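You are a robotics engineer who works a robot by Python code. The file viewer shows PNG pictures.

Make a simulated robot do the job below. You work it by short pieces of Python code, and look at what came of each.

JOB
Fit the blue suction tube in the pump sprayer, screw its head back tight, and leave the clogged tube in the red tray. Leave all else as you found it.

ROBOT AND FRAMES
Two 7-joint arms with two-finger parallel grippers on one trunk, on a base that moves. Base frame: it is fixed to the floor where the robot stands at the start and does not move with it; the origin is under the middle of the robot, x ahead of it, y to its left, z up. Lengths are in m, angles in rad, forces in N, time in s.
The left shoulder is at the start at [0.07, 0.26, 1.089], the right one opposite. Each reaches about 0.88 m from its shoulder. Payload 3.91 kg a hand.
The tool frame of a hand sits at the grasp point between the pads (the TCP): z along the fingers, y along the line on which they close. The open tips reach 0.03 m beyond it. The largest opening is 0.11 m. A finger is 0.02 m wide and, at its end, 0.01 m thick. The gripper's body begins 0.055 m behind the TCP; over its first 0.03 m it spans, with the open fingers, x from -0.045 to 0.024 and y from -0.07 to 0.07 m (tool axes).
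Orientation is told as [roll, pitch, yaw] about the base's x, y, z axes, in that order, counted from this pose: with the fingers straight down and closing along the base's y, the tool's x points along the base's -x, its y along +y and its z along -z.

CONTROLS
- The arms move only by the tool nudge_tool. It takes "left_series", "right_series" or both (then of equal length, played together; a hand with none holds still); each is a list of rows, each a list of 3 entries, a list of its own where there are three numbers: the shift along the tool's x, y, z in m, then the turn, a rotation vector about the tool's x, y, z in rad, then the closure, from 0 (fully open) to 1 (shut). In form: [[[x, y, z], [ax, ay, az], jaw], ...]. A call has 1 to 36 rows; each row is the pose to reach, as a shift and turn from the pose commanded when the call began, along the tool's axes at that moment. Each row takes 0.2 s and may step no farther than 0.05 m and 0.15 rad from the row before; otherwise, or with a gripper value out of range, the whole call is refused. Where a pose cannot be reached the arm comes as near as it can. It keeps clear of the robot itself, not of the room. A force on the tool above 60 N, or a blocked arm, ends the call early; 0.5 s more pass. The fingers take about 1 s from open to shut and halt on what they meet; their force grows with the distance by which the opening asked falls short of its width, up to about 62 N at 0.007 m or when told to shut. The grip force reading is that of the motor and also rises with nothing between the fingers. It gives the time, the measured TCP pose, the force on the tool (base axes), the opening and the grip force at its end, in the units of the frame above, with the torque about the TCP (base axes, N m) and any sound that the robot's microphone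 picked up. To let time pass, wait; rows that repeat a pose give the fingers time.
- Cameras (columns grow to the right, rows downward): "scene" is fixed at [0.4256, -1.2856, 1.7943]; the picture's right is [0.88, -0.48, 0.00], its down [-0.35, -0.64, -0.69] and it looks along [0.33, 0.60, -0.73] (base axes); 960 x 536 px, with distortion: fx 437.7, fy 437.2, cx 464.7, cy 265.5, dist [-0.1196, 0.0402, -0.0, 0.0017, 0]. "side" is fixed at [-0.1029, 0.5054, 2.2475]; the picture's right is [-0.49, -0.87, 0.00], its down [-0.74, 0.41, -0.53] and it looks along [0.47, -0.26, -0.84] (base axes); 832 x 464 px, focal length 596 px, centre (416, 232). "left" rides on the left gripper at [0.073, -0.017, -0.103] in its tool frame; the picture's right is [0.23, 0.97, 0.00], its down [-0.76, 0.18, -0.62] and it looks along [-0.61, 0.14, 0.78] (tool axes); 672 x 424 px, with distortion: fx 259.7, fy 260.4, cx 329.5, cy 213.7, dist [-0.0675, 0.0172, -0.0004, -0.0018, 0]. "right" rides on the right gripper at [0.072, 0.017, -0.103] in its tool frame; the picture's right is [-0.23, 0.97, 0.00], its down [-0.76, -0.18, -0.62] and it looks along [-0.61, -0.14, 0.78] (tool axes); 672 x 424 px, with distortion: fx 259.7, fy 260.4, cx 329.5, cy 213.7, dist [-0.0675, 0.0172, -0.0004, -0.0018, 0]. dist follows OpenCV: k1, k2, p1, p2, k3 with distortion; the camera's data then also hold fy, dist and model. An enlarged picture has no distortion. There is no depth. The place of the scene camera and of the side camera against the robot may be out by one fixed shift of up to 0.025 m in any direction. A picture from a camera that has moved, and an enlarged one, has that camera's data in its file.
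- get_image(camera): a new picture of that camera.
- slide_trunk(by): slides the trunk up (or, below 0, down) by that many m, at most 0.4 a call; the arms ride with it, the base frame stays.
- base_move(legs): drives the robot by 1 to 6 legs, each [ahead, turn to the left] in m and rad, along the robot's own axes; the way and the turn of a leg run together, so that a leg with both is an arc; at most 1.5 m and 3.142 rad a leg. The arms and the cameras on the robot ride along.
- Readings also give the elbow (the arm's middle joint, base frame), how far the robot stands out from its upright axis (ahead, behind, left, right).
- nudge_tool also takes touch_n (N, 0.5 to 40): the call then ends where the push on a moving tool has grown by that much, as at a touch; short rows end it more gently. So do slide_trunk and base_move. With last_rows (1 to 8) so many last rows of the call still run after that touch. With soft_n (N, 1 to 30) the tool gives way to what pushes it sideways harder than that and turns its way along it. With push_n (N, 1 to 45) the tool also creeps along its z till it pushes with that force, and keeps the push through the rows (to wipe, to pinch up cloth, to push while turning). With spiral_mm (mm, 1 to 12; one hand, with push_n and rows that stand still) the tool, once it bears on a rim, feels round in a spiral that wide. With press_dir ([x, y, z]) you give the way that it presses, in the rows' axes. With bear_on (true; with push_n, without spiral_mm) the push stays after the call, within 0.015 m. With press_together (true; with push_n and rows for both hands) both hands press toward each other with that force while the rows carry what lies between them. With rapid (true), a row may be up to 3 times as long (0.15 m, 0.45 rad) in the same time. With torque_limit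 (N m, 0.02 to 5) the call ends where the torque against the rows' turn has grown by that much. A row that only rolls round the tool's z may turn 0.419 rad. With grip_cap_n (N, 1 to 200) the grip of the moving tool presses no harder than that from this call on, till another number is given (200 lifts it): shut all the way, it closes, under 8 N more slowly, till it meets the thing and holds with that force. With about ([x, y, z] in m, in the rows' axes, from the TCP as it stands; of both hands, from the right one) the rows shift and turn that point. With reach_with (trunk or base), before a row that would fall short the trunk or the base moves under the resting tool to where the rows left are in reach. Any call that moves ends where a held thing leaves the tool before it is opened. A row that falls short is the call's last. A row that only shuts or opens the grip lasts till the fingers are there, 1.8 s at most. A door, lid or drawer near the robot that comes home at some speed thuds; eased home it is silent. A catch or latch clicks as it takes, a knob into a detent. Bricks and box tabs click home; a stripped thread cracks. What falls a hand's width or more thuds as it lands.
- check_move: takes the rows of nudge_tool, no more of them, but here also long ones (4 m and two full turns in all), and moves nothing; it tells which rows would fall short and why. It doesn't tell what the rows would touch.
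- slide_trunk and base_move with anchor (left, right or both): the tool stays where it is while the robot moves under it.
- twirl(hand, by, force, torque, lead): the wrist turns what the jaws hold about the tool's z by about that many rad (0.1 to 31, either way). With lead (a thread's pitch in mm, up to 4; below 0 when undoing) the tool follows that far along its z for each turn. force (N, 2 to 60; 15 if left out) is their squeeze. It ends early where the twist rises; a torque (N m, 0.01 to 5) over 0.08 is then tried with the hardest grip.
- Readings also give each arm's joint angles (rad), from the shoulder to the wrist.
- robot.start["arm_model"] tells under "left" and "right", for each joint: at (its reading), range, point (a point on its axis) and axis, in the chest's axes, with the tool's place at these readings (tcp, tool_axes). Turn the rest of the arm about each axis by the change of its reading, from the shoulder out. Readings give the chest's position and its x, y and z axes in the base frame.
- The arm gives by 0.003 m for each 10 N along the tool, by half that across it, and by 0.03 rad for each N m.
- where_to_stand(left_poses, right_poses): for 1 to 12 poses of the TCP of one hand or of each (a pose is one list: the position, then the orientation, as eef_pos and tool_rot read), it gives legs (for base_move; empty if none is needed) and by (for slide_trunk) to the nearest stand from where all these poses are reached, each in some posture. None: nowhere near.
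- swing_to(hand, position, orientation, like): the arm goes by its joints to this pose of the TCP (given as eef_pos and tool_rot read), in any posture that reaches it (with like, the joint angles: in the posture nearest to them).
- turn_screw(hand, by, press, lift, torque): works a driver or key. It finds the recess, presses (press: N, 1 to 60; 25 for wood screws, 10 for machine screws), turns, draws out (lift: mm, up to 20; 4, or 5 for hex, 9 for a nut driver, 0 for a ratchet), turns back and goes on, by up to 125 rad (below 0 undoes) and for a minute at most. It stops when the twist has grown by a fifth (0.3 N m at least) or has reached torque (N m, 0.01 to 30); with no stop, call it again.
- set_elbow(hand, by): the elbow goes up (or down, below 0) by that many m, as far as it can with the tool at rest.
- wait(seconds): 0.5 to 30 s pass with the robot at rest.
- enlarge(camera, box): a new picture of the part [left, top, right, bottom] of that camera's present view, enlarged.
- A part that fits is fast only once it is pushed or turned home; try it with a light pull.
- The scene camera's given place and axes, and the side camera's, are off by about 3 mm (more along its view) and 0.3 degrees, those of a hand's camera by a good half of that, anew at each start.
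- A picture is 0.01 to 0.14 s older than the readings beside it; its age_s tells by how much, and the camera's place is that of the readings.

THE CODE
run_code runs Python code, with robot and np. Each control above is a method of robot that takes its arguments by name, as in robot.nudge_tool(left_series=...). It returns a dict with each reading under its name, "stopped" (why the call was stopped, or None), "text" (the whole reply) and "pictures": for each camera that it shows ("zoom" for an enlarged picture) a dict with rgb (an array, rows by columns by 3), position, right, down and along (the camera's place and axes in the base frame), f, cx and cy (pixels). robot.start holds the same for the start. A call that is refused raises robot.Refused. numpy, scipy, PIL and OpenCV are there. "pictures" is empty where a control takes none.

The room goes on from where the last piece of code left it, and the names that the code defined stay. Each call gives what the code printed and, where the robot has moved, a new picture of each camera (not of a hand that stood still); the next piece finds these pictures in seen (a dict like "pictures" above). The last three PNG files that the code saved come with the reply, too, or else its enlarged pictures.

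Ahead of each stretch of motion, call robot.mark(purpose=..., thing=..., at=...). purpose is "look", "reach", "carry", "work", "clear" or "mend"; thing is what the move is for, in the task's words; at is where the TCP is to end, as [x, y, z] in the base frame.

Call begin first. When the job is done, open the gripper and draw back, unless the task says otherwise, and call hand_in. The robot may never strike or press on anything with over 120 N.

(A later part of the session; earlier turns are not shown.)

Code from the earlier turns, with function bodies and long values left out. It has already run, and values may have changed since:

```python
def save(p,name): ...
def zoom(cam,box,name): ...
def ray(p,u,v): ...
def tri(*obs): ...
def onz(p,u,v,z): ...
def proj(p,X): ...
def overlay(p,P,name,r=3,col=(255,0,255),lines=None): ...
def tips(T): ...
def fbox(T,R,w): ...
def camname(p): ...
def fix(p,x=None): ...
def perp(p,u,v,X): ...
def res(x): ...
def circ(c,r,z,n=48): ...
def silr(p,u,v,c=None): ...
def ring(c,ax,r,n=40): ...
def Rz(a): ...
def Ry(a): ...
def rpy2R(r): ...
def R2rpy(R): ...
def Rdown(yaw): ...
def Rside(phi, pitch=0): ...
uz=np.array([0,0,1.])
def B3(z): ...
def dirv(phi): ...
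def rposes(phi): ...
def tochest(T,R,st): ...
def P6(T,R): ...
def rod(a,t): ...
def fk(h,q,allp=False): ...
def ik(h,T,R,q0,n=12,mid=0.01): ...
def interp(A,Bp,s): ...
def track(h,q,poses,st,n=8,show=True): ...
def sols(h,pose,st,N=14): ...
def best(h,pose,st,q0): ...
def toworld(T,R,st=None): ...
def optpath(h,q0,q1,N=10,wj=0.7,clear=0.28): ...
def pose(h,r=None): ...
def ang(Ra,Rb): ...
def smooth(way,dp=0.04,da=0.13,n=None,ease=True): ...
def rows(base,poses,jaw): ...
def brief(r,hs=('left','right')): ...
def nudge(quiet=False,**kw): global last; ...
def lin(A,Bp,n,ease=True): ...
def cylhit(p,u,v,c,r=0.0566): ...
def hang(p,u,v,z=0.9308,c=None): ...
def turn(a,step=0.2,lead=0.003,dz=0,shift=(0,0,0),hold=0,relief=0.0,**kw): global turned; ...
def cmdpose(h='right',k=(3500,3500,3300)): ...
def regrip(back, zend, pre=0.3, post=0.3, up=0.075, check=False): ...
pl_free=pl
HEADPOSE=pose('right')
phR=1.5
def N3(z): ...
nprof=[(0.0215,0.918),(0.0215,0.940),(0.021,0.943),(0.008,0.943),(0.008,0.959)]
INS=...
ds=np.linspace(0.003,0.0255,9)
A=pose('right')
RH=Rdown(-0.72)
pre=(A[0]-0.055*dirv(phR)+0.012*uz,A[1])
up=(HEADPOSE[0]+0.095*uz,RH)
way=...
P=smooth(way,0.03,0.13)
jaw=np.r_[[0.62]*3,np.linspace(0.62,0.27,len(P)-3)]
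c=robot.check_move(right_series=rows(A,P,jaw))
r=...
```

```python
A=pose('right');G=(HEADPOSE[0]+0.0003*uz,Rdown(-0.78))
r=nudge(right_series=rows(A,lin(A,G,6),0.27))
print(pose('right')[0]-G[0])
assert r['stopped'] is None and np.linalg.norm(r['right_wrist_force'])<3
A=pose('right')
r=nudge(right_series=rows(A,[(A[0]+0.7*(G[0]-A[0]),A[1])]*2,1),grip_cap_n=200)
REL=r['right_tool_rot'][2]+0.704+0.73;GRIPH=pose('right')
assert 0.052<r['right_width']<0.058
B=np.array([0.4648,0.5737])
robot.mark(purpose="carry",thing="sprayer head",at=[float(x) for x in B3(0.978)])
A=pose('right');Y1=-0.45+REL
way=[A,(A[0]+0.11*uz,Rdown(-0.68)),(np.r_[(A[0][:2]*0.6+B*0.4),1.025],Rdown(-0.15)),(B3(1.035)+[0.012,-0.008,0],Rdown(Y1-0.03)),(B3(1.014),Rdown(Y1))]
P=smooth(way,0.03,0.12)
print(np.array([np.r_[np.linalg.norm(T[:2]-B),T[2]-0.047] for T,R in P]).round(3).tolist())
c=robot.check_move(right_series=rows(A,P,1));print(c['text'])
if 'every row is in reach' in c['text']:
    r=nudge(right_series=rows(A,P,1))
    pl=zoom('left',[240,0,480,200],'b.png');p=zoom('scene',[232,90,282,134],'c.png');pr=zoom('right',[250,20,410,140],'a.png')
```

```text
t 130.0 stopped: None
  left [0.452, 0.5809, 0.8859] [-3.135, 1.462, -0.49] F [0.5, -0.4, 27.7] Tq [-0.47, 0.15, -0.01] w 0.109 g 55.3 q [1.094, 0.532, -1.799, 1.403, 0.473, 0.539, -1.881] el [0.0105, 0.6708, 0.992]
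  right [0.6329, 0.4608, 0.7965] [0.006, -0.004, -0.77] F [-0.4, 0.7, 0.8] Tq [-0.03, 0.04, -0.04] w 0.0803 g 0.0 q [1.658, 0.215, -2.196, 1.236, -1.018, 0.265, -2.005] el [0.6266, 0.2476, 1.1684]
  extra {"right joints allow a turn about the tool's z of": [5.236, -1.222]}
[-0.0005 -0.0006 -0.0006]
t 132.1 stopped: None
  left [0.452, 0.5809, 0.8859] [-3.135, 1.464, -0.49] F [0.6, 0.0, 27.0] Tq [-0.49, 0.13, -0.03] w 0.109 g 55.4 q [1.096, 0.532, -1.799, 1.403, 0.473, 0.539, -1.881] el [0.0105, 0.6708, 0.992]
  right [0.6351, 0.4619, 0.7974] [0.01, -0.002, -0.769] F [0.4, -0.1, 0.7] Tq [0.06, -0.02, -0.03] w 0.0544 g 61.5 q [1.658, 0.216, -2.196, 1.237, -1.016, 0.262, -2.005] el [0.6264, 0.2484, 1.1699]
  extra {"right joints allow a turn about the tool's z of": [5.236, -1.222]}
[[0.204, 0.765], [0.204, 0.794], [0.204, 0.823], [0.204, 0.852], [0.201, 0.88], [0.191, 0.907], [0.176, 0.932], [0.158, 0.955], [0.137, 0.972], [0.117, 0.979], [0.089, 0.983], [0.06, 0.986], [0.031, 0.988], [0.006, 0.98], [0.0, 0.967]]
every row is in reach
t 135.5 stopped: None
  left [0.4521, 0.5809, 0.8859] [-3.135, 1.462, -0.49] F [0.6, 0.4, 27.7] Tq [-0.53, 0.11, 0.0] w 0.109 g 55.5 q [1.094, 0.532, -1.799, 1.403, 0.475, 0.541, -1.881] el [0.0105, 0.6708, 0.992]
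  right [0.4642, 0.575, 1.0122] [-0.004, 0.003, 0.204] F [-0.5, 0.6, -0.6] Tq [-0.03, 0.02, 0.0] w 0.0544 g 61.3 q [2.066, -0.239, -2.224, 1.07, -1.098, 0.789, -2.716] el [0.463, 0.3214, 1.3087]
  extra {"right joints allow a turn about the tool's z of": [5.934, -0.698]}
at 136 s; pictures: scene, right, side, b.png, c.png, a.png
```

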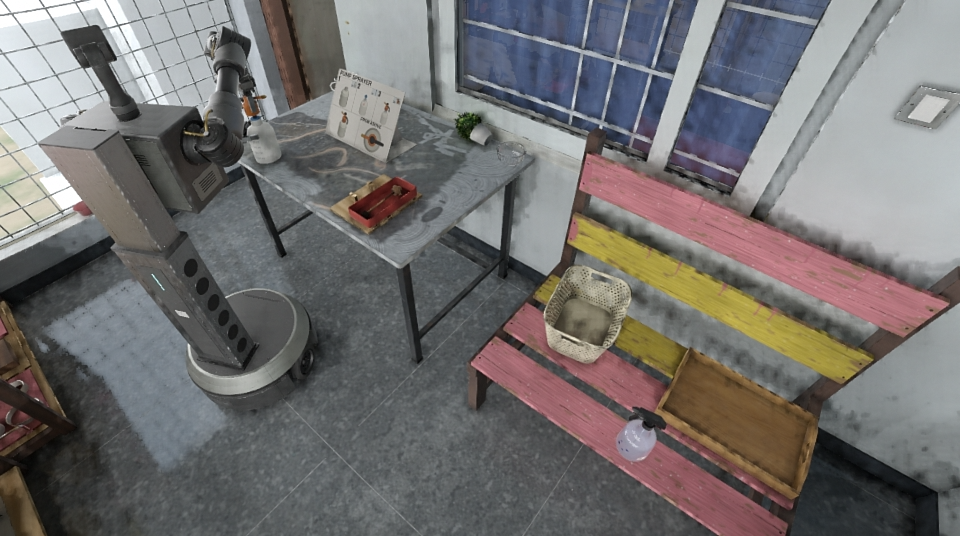

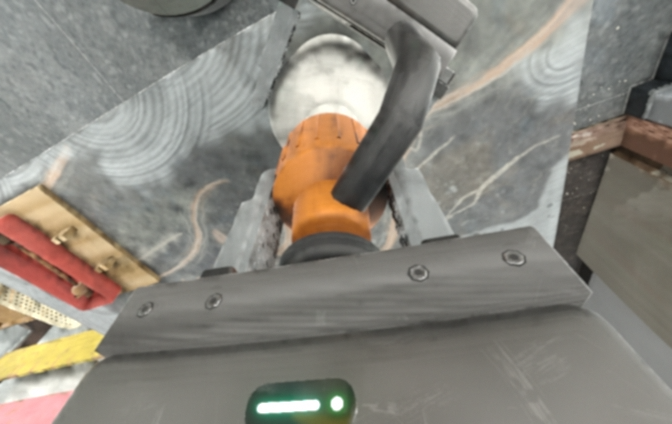

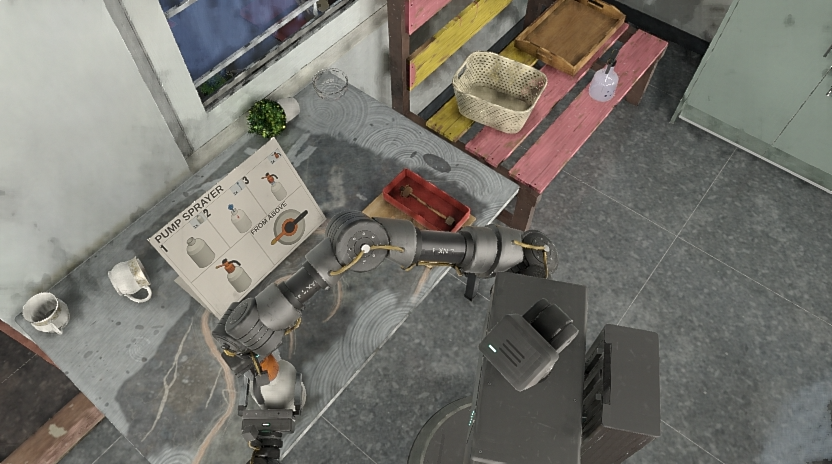

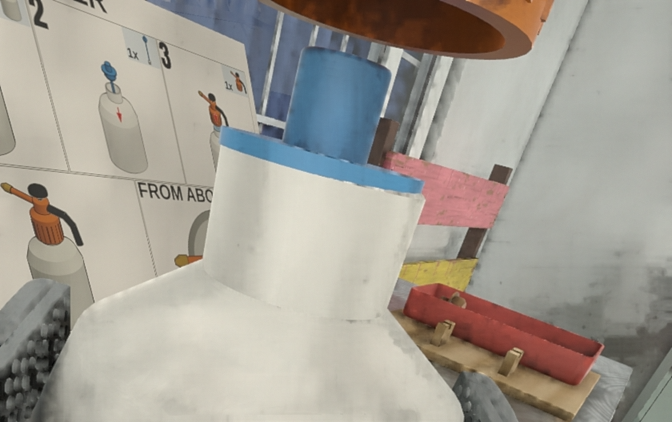

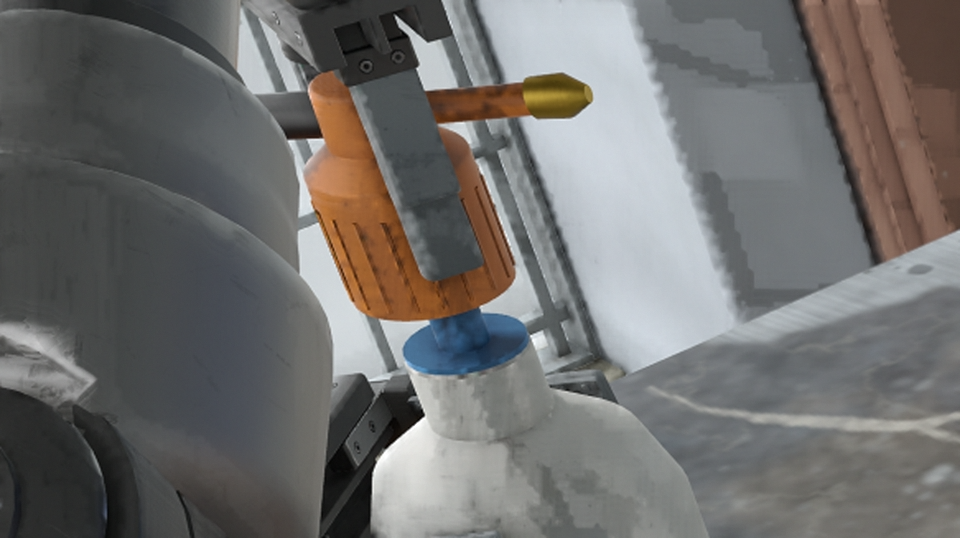

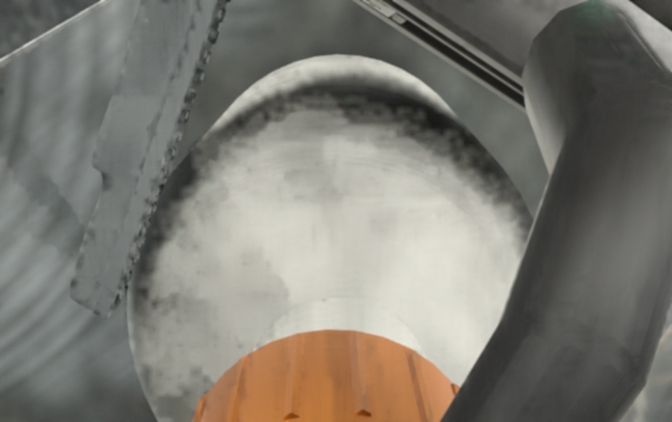

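```python
print('scene collar',[silr(p,*uv) for uv in((305,180),(355,305),(472,152),(515,265))])
print('scene neck',[silr(p,*uv) for uv in((406,365),(427,418),(531,338),(552,392))])
print('left collar',[silr(pl,*uv) for uv in((533,45),)],'neck',[silr(pl,*uv) for uv in((424,198),(388,308),(220,152),(204,260))])
print('ref collar',[silr(pl_free,*uv) for uv in((185,168),(449,232))],'neck',[silr(pl_free,*uv) for uv in((388,308),(204,260))])
overlay(pr,None,'a.png',lines=[circ(B,0.0566,0.756),circ(B,0.0566,0.878),circ(B,0.0222,0.917),circ(pose('right')[0],0.0278,1.0122-0.0475)])
```

```text
scene collar [(0.0296, 1.0124), (0.0298, 0.9661), (-0.0259, 1.01), (-0.0261, 0.9679)]
scene neck [(0.0213, 0.9409), (0.0213, 0.9203), (-0.0223, 0.9407), (-0.0225, 0.9195)]
left collar [(-0.03, 0.9693)] neck [(-0.0209, 0.9419), (-0.0215, 0.9183), (0.0234, 0.9402), (0.0231, 0.9182)]
ref collar [(0.028, 0.935), (-0.029, 0.9362)] neck [(-0.0225, 0.9176), (0.0214, 0.9175)]
at 136 s; pictures: a.png
```

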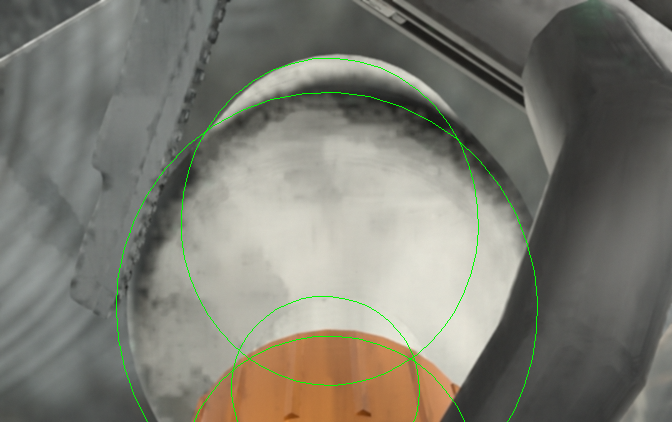

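```python
A=pose('right');G=(A[0]+[0.0022,0.0016,-0.0195],Rdown(0.204))
r=nudge(right_series=rows(A,[(A[0]+(G[0]-A[0])*[a,a,b],interp(A,G,a)[1]) for a,b in((.5,.15),(1,.45),(1,.8),(1,1))],1))
pl=zoom('left',[240,0,480,200],'b.png');p=zoom('scene',[232,90,282,134],'c.png')
```

```text
t 137.0 stopped: None
  left [0.452, 0.581, 0.8859] [-3.135, 1.462, -0.49] F [0.5, -0.3, 26.7] Tq [-0.5, 0.13, -0.01] w 0.109 g 55.5 q [1.094, 0.532, -1.799, 1.401, 0.475, 0.541, -1.881] el [0.0105, 0.6708, 0.992]
  right [0.4662, 0.5765, 0.9933] [-0.001, 0.0, 0.206] F [-0.4, 0.4, -1.7] Tq [-0.01, -0.01, 0.0] w 0.0544 g 61.7 q [2.032, -0.234, -2.227, 1.079, -1.077, 0.747, -2.702] el [0.47, 0.3273, 1.2982]
  extra {"right joints allow a turn about the tool's z of": [5.934, -0.524]}
at 137 s; pictures: scene, right, side, b.png, c.png
```

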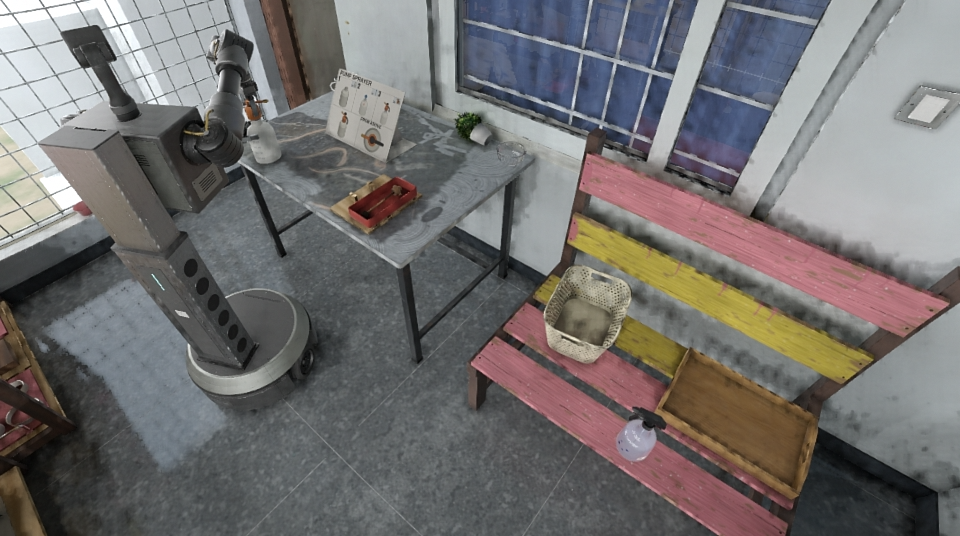

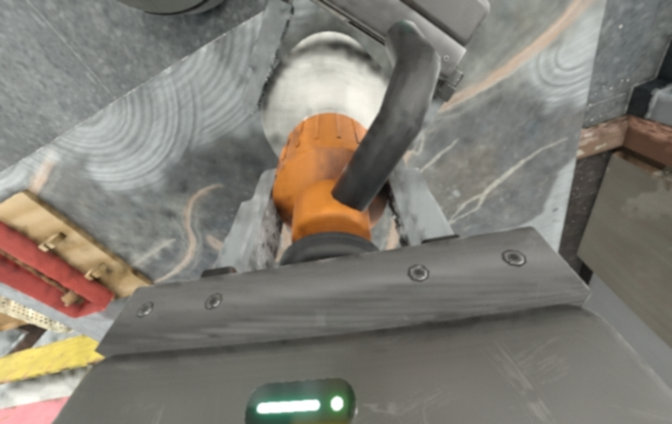

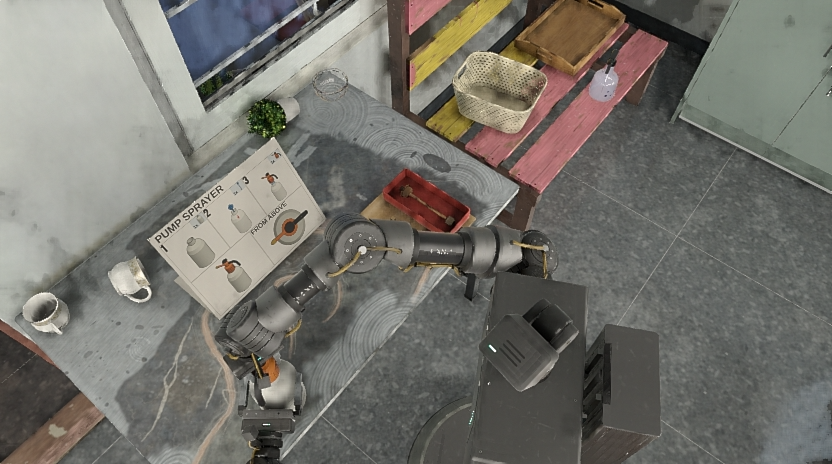

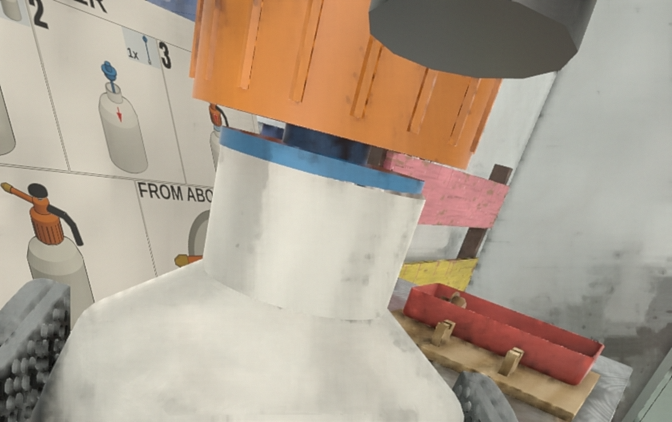

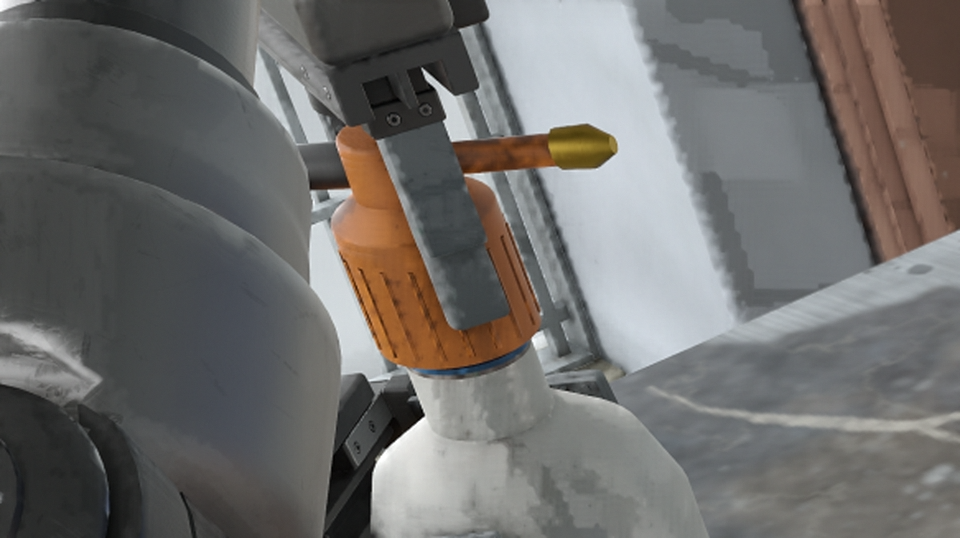

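```python
print('scene collar',[silr(p,*uv) for uv in((331,230),(382,355),(496,198),(542,315))])
cl=[silr(pl,*uv) for uv in((194,97),(468,166))];print('left collar',cl)
off=0.0012-(cl[0][0]+cl[1][0])/2;print(off)
A=pose('right')
ds=np.linspace(0.002,0.0175,9)
r=nudge(right_series=rows(A,[(A[0]-d*uz+np.array([0,np.clip(off/0.8,-.0015,.0015),0]),A[1]) for d in ds],1),touch_n=9)
pl=zoom('left',[240,0,480,200],'b.png');p=zoom('scene',[232,90,282,134],'c.png')
```

```text
scene collar [(0.0278, 0.9936), (0.0276, 0.9464), (-0.028, 0.9926), (-0.0287, 0.9481)]
left collar [(0.03, 0.9484), (-0.027, 0.9494)]
-0.0002999999999999997
t 139.2 stopped: None
  left [0.4524, 0.5813, 0.886] [3.138, 1.462, -0.498] F [1.6, 1.8, 27.2] Tq [-0.54, 0.22, -0.16] w 0.1089 g 55.7 q [1.096, 0.532, -1.799, 1.4, 0.473, 0.541, -1.878] el [0.0105, 0.6708, 0.992]
  right [0.4674, 0.5758, 0.9791] [0.007, 0.001, 0.208] F [-0.9, -4.3, 3.9] Tq [0.16, 0.04, 0.07] w 0.0544 g 61.4 q [2.005, -0.227, -2.224, 1.093, -1.061, 0.712, -2.69] el [0.4752, 0.3265, 1.29]
  extra {"right joints allow a turn about the tool's z of": [5.934, -0.524]}
at 139 s; pictures: scene, right, side, b.png, c.png
```

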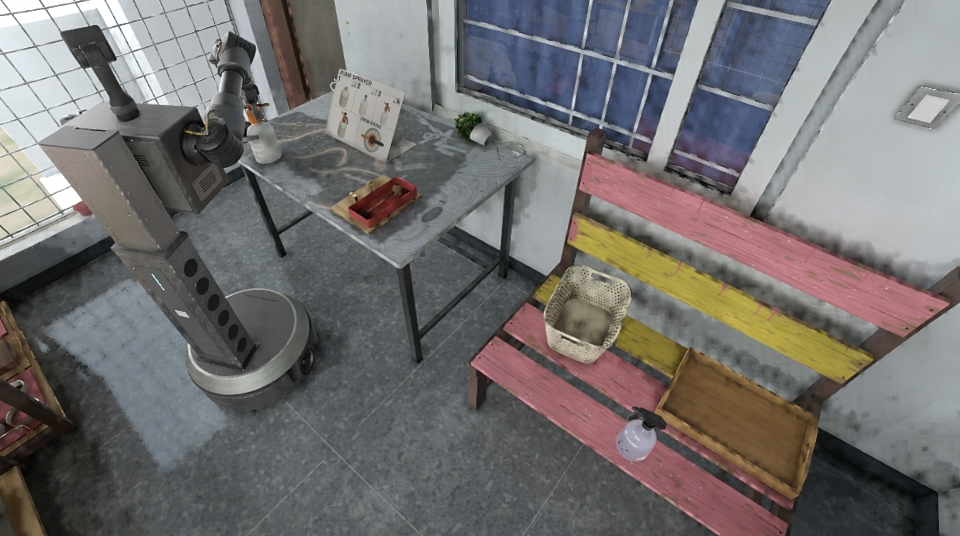

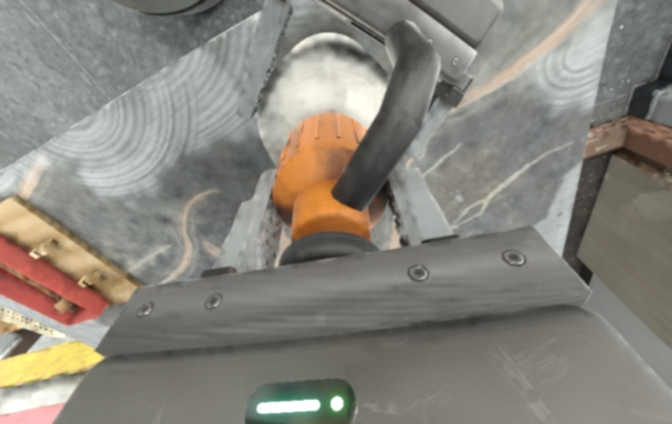

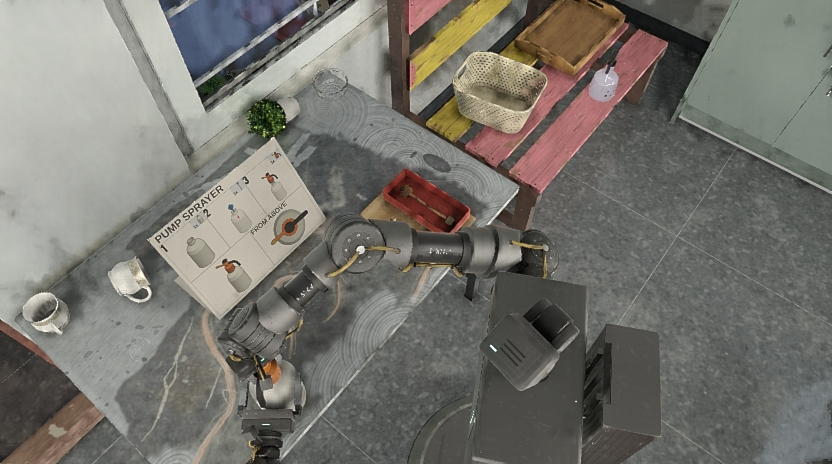

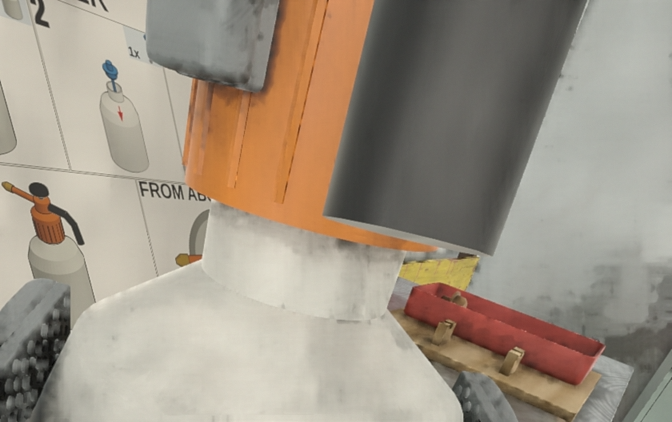

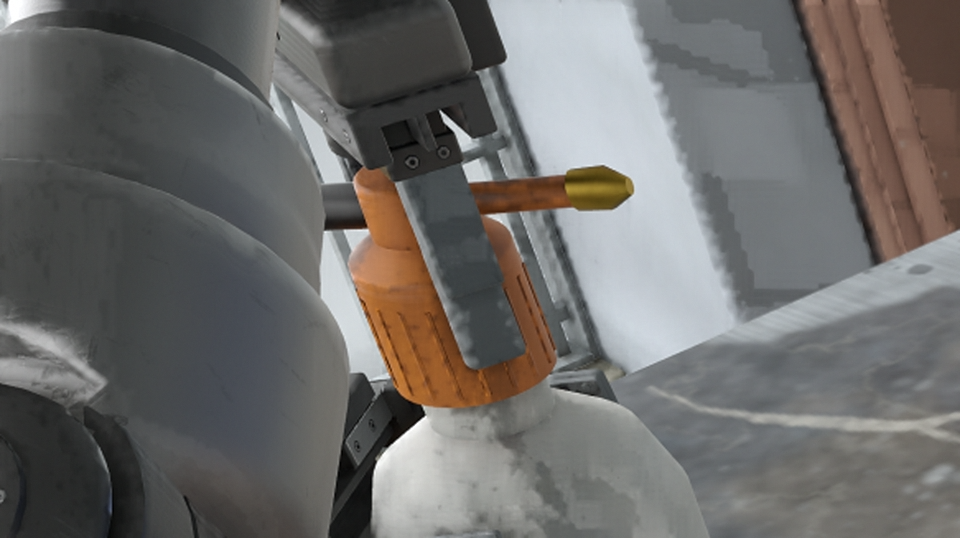

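```python
robot.mark(purpose="work",thing="sprayer head",at=[float(x) for x in B3(0.976)])
turned=16.074+(0.208-REL+0.51);OFF=np.array([0.0013,0,0])
r=turn(-1.1,0.11,relief=0.9)
pl=zoom('left',[240,0,480,200],'a.png')
for a in (-1.4,-1.5,-1.5):
    if r['stopped'] or abs(r['right_torque'][2])>0.4 or np.linalg.norm(r['right_wrist_force'])>12: break
    r=turn(a,0.14,relief=0.6)
pl=zoom('left',[240,0,480,200],'b.png')
```

```text
turned 15.035 None R [0.4656, 0.5746, 0.9782] [0.007, -0.003, -0.884] [0.4, 0.0, 2.4] [0.14, -0.1, 0.13] 0.0544 j7 -1.74 | L [0.4521, 0.581, 0.886] [0.6, 0.5, 27.8] [-0.51, 0.01, -0.07] 0.1089 {}
turned 13.634 None R [0.4644, 0.5742, 0.9771] [0.006, 0.0, -2.285] [1.4, 1.1, 4.9] [-0.29, -0.15, 0.18] 0.0544 j7 -0.326 | L [0.452, 0.5807, 0.886] [1.2, -0.4, 26.4] [-0.38, 0.15, -0.06] 0.1089 {}
turned 12.134 None R [0.4655, 0.5745, 0.9769] [0.005, -0.001, 2.498] [0.4, 0.0, 4.9] [-0.38, 0.27, 0.14] 0.0544 j7 1.185 | L [0.4541, 0.5805, 0.8866] [-0.8, 0.3, 27.5] [-0.52, 0.01, -0.1] 0.1089 {}
turned 10.635 None R [0.4652, 0.5758, 0.9757] [0.005, -0.001, 0.999] [0.4, -2.3, 3.6] [0.07, 0.35, 0.18] 0.0544 j7 2.628 | L [0.4541, 0.5808, 0.8866] [1.1, 1.1, 26.6] [-0.47, 0.02, -0.19] 0.1089 {}
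at 149 s; pictures: scene, right, side, a.png, b.png
```

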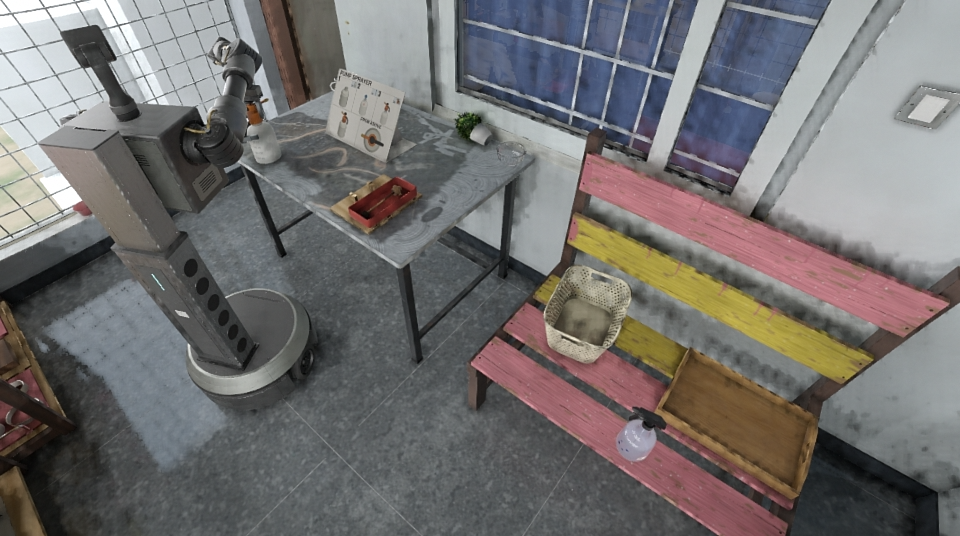

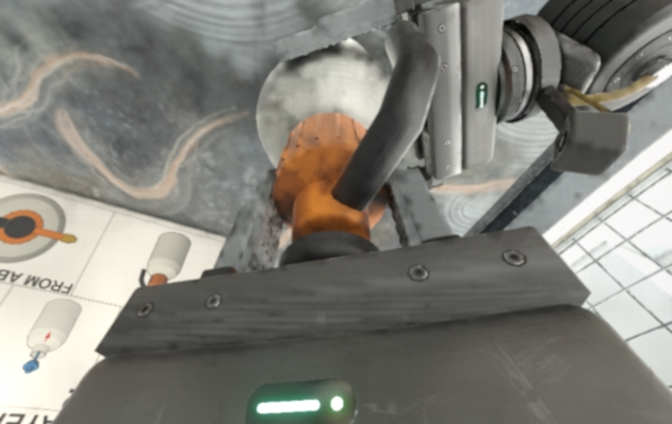

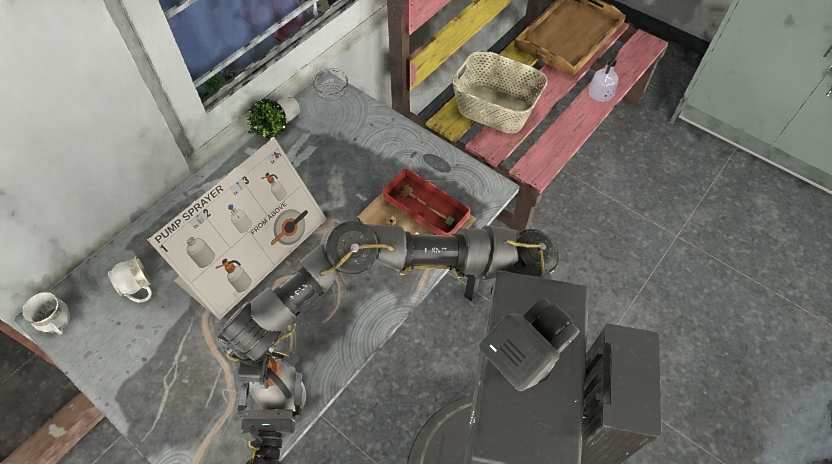

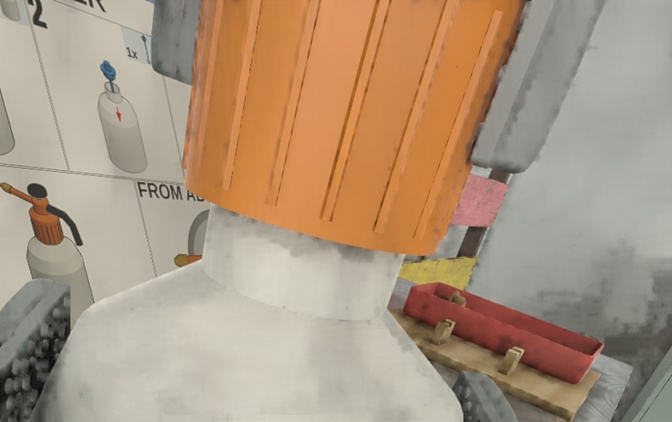

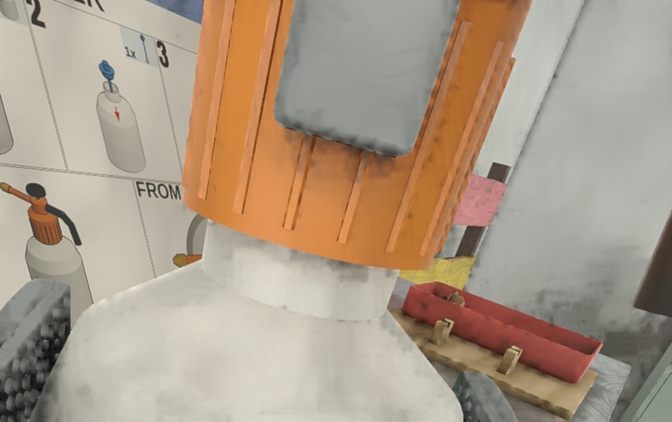

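```python
B=np.array([0.4654,0.5746]);OFF=np.zeros(3)
robot.mark(purpose="reach",thing="sprayer head",at=[float(x) for x in B3(0.9755)])
r=regrip(5.62,0.9755,pre=0.1)
if r is not None and r['stopped'] is None and np.linalg.norm(pose('right')[0]-B3(0.9755))<0.004 and np.linalg.norm(r['right_wrist_force'])<3:
    A=pose('right')
    r=nudge(right_series=rows(A,[(A[0]+0.5*(B3(0.9755)-A[0]),A[1])]*2,1))
    robot.mark(purpose="work",thing="sprayer head",at=[float(x) for x in B3(0.973)])
    for a in (-1.8,-1.9,-1.9):
        r=turn(a,0.14,relief=0.6)
        if r['stopped'] or abs(r['right_torque'][2])>0.4 or np.linalg.norm(r['right_wrist_force'])>12: break
pl=zoom('left',[240,0,480,200],'b.png')
```

```text
t 154.5 stopped: None
  left [0.4541, 0.5807, 0.8866] [-3.11, 1.461, -0.465] F [0.2, -1.0, 28.3] Tq [-0.43, 0.16, -0.03] w 0.1089 g 54.7 q [1.096, 0.532, -1.801, 1.4, 0.473, 0.543, -1.883] el [0.0121, 0.6734, 0.9941]
  right [0.4681, 0.5739, 0.975] [-0.002, -0.004, 0.33] F [0.0, 0.2, 0.4] Tq [0.03, 0.04, 0.05] w 0.0808 g 0.0 q [2.073, -0.253, -2.389, 1.18, -0.81, 0.785, -2.637] el [0.4638, 0.3213, 1.3078]
  extra {"right joints allow a turn about the tool's z of": [5.934, -0.524]}
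t 155.5 stopped: None
  left [0.454, 0.5808, 0.8866] [-3.113, 1.461, -0.469] F [0.2, -0.1, 28.0] Tq [-0.39, 0.11, 0.03] w 0.1089 g 55.5 q [1.094, 0.532, -1.799, 1.401, 0.475, 0.543, -1.883] el [0.0121, 0.6734, 0.9941]
  right [0.4657, 0.5755, 0.9756] [-0.002, -0.006, 0.33] F [0.7, 0.2, 0.3] Tq [0.15, -0.11, 0.04] w 0.0549 g 62.1 q [2.075, -0.257, -2.388, 1.18, -0.81, 0.784, -2.634] el [0.4606, 0.3253, 1.3117]
  extra {"right joints allow a turn about the tool's z of": [5.934, -0.524]}
turned 8.839 None R [0.4652, 0.5751, 0.9745] [0.003, -0.005, -1.466] [2.1, 0.1, 0.6] [0.04, 0.03, 0.16] 0.0549 j7 -1.143 | L [0.454, 0.5806, 0.8866] [-1.7, -0.5, 27.6] [-0.54, 0.02, 0.04] 0.1089 {}
turned 6.935 None R [0.4653, 0.5741, 0.9727] [0.0, -0.005, 2.913] [-0.8, 0.8, 0.4] [0.0, -0.02, 0.16] 0.0549 j7 0.763 | L [0.4541, 0.5806, 0.8867] [0.4, -1.1, 28.4] [-0.35, 0.26, -0.09] 0.1089 {}
turned 5.043 None R [0.4658, 0.5748, 0.9717] [0.0, -0.006, 1.021] [-1.3, 0.1, 0.3] [-0.07, 0.02, 0.15] 0.0549 j7 2.637 | L [0.4541, 0.5807, 0.8867] [1.8, -0.4, 27.4] [-0.37, 0.12, -0.16] 0.1089 {}
at 165 s; pictures: scene, right, side, b.png
```

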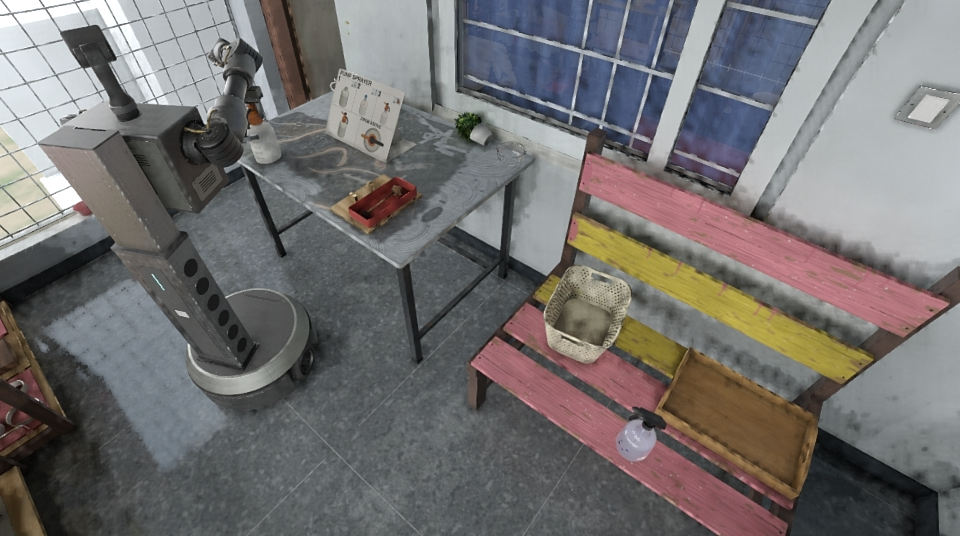

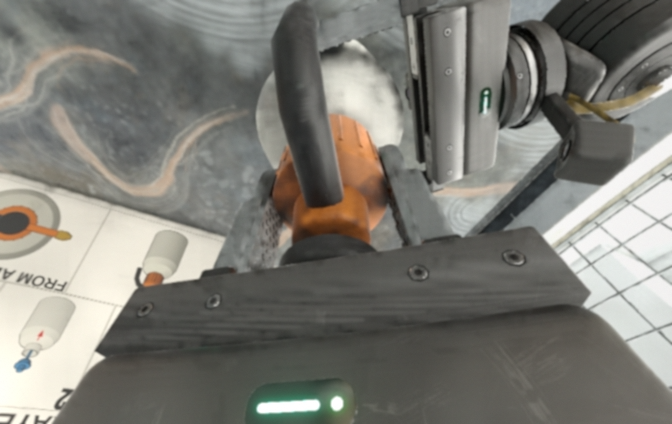

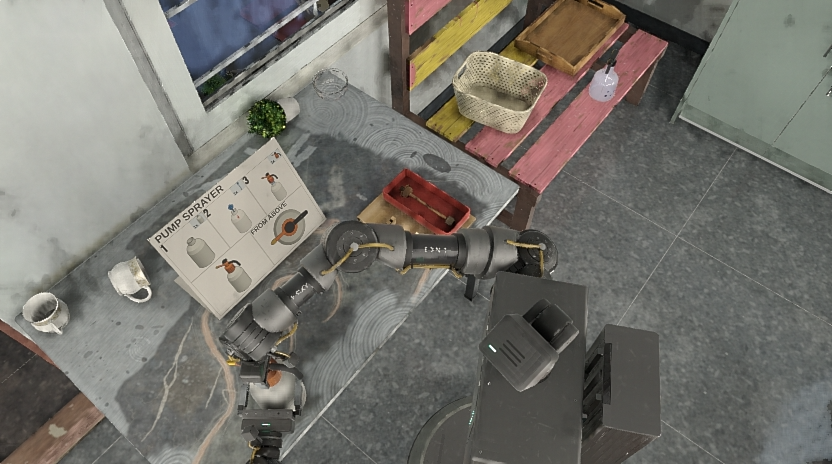

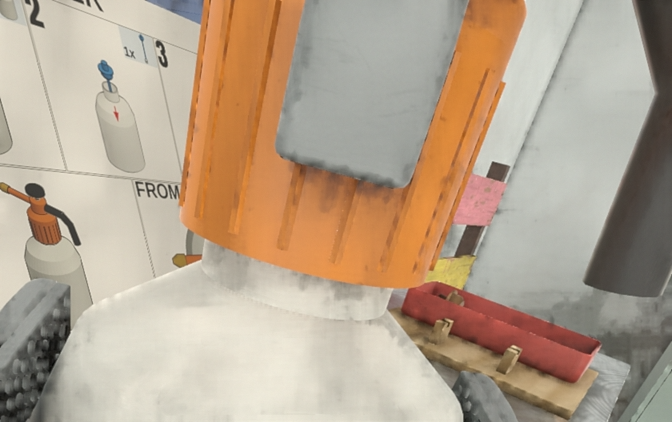

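```python
B=np.array([0.4654,0.5748])
robot.mark(purpose="reach",thing="sprayer head",at=[float(x) for x in B3(0.9715)])
r=regrip(5.72,0.9715,pre=0.3,post=0.2)
if r is not None and r['stopped'] is None and np.linalg.norm(pose('right')[0]-B3(0.9715))<0.004 and np.linalg.norm(r['right_wrist_force'])<3:
    A=pose('right')
    r=nudge(right_series=rows(A,[(A[0]+0.5*(B3(0.9715)-A[0]),A[1])]*2,1))
    robot.mark(purpose="work",thing="sprayer head",at=[float(x) for x in B3(0.969)])
    for a,st_ in ((-1.9,.14),(-2.05,.14),(-0.3,.075),(-0.2,.05),(-0.15,.05),(-0.15,.05)):
        r=turn(a,st_,relief=0.6)
        if r['stopped'] or abs(r['right_torque'][2])>0.7 or np.linalg.norm(r['right_wrist_force'])>12: break
pl=zoom('left',[240,0,480,200],'b.png');p=zoom('scene',[238,110,288,168],'a.png')
```

```text
t 170.1 stopped: None
  left [0.4541, 0.5807, 0.8867] [-3.109, 1.464, -0.464] F [0.6, -0.7, 27.6] Tq [-0.44, 0.05, -0.05] w 0.1089 g 55.1 q [1.094, 0.531, -1.801, 1.398, 0.475, 0.545, -1.883] el [0.0121, 0.6734, 0.9941]
  right [0.4637, 0.5752, 0.973] [-0.002, -0.005, 0.454] F [0.4, 0.4, -0.5] Tq [0.01, 0.0, 0.01] w 0.0799 g 0.1 q [2.094, -0.271, -2.447, 1.204, -0.714, 0.801, -2.691] el [0.4577, 0.3232, 1.3134]
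  extra {"right joints allow a turn about the tool's z of": [6.109, -0.349]}
t 171.3 stopped: None
  left [0.4541, 0.5806, 0.8867] [-3.105, 1.462, -0.46] F [-0.2, -0.9, 27.8] Tq [-0.35, 0.19, -0.01] w 0.1089 g 54.8 q [1.094, 0.531, -1.801, 1.4, 0.475, 0.543, -1.883] el [0.0121, 0.6734, 0.9941]
  right [0.465, 0.5743, 0.9721] [-0.002, 0.0, 0.452] F [-1.7, 2.0, 0.2] Tq [-0.07, 0.08, -0.02] w 0.0547 g 61.5 q [2.091, -0.269, -2.447, 1.201, -0.71, 0.805, -2.693] el [0.4588, 0.3225, 1.3142]
  extra {"right joints allow a turn about the tool's z of": [6.109, -0.349]}
turned 3.142 None R [0.4655, 0.5743, 0.9691] [0.001, 0.0, -1.449] [3.2, 0.6, 0.3] [-0.09, 0.07, 0.19] 0.0547 j7 -1.166 | L [0.454, 0.5807, 0.8867] [-1.2, 0.5, 28.7] [-0.39, 0.14, -0.06] 0.1089 {}
turned 1.091 None R [0.4655, 0.5742, 0.9687] [-0.002, 0.0, 2.784] [-0.6, -4.2, -0.1] [-0.02, 0.08, 0.13] 0.0547 j7 0.888 | L [0.4542, 0.5808, 0.8867] [0.1, 0.6, 26.8] [-0.48, 0.03, -0.15] 0.1089 {}
turned 0.812 None R [0.4655, 0.5738, 0.9686] [-0.002, -0.001, 2.505] [0.5, 1.8, -1.3] [-0.02, 0.06, 0.61] 0.0547 j7 1.161 | L [0.4543, 0.5806, 0.8867] [1.2, -0.5, 27.3] [-0.41, 0.05, -0.33] 0.1087 {}
turned 0.637 None R [0.4658, 0.574, 0.9684] [-0.002, 0.002, 2.33] [-0.3, -3.2, 0.2] [-0.03, 0.09, 1.4] 0.0547 j7 1.356 | L [0.4544, 0.5803, 0.8867] [2.1, 1.4, 26.6] [-0.44, 0.05, -1.09] 0.1087 {}
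at 180 s; pictures: scene, right, side, b.png, a.png
```

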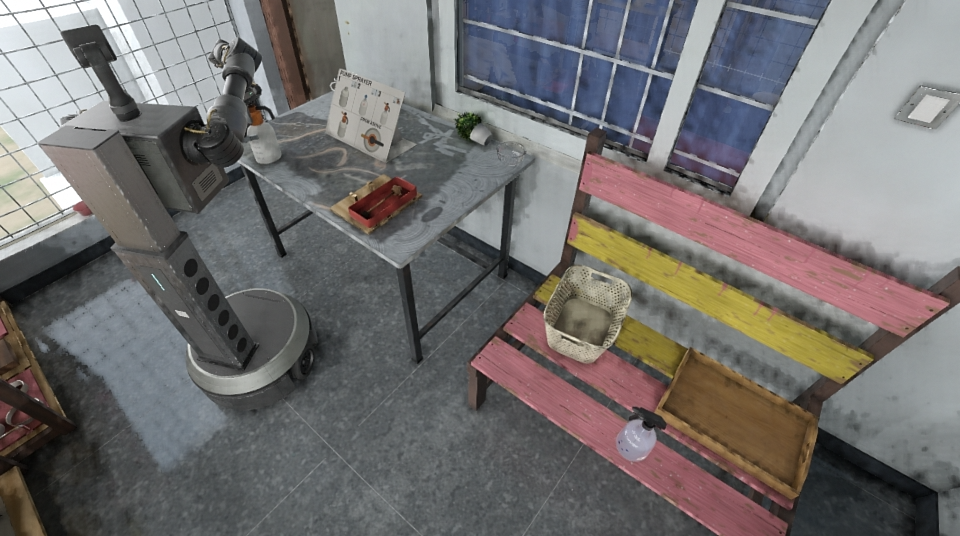

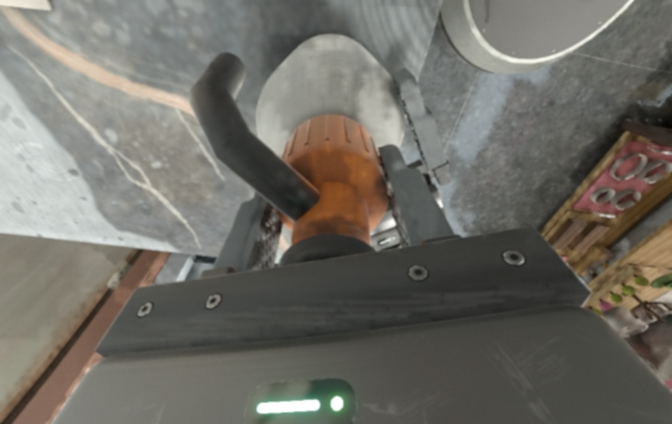

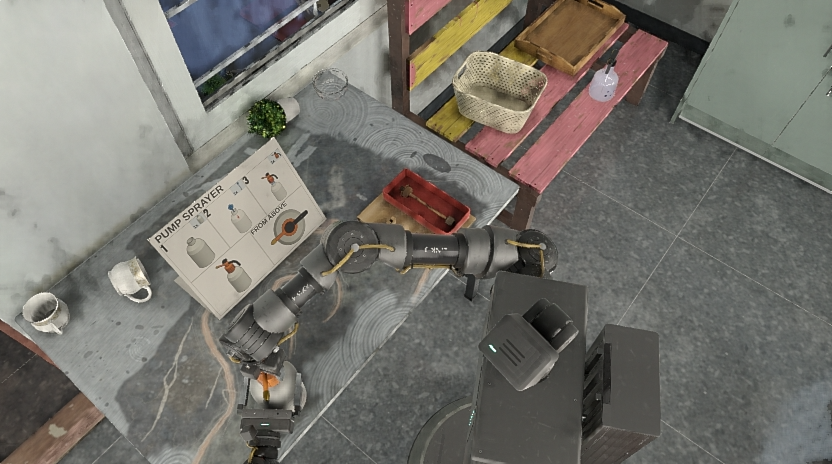

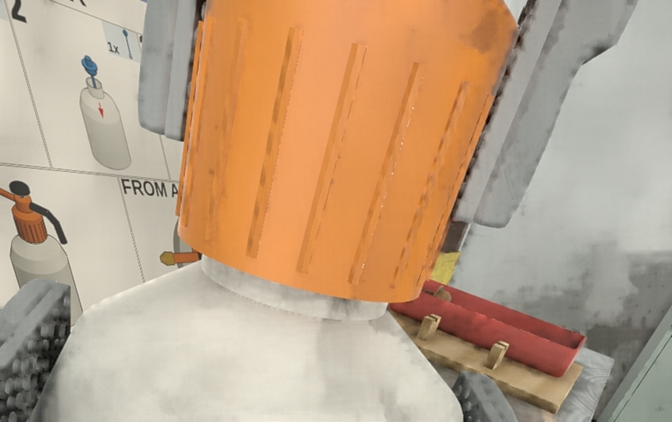

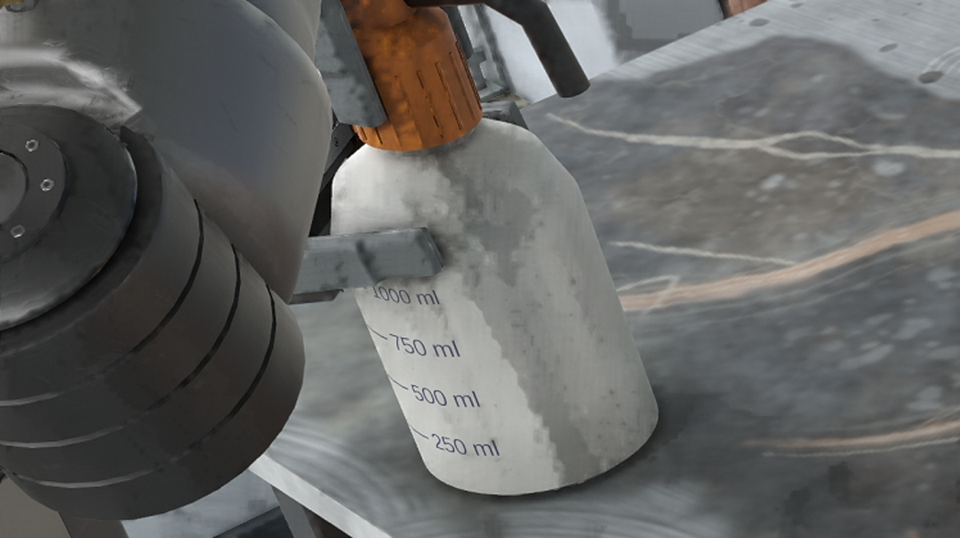

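```python
print('before',hang(p,573,88),cylhit(p,498,450,B),cylhit(p,438,298,B))
for a in (-0.18,-0.12):
    r=turn(a,0.03,relief=0.3)
    if r['stopped'] or r['right_torque'][2]>2.6 or r['left_width']<0.107: break
pl=zoom('left',[240,0,480,200],'b.png');p=zoom('scene',[238,110,288,168],'a.png')
```

```text
before (-0.269, 0.0713) (-1.981, 0.7806) (-1.974, 0.8632)
turned 0.477 None R [0.4664, 0.5734, 0.9667] [-0.001, 0.001, 2.17] [-1.4, -2.1, 0.3] [-0.03, 0.02, 2.12] 0.0547 j7 1.518 | L [0.4541, 0.58, 0.8867] [2.1, 3.0, 25.3] [-0.42, 0.11, -1.74] 0.1087 {}
turned 0.363 None R [0.4663, 0.5731, 0.9666] [-0.002, 0.001, 2.056] [-0.9, -2.2, -0.5] [-0.02, 0.06, 2.22] 0.0547 j7 1.63 | L [0.4532, 0.5812, 0.8864] [2.3, 1.8, 26.1] [-0.43, 0.11, -1.97] 0.1087 {}
at 183 s; pictures: scene, right, side, b.png, a.png
```

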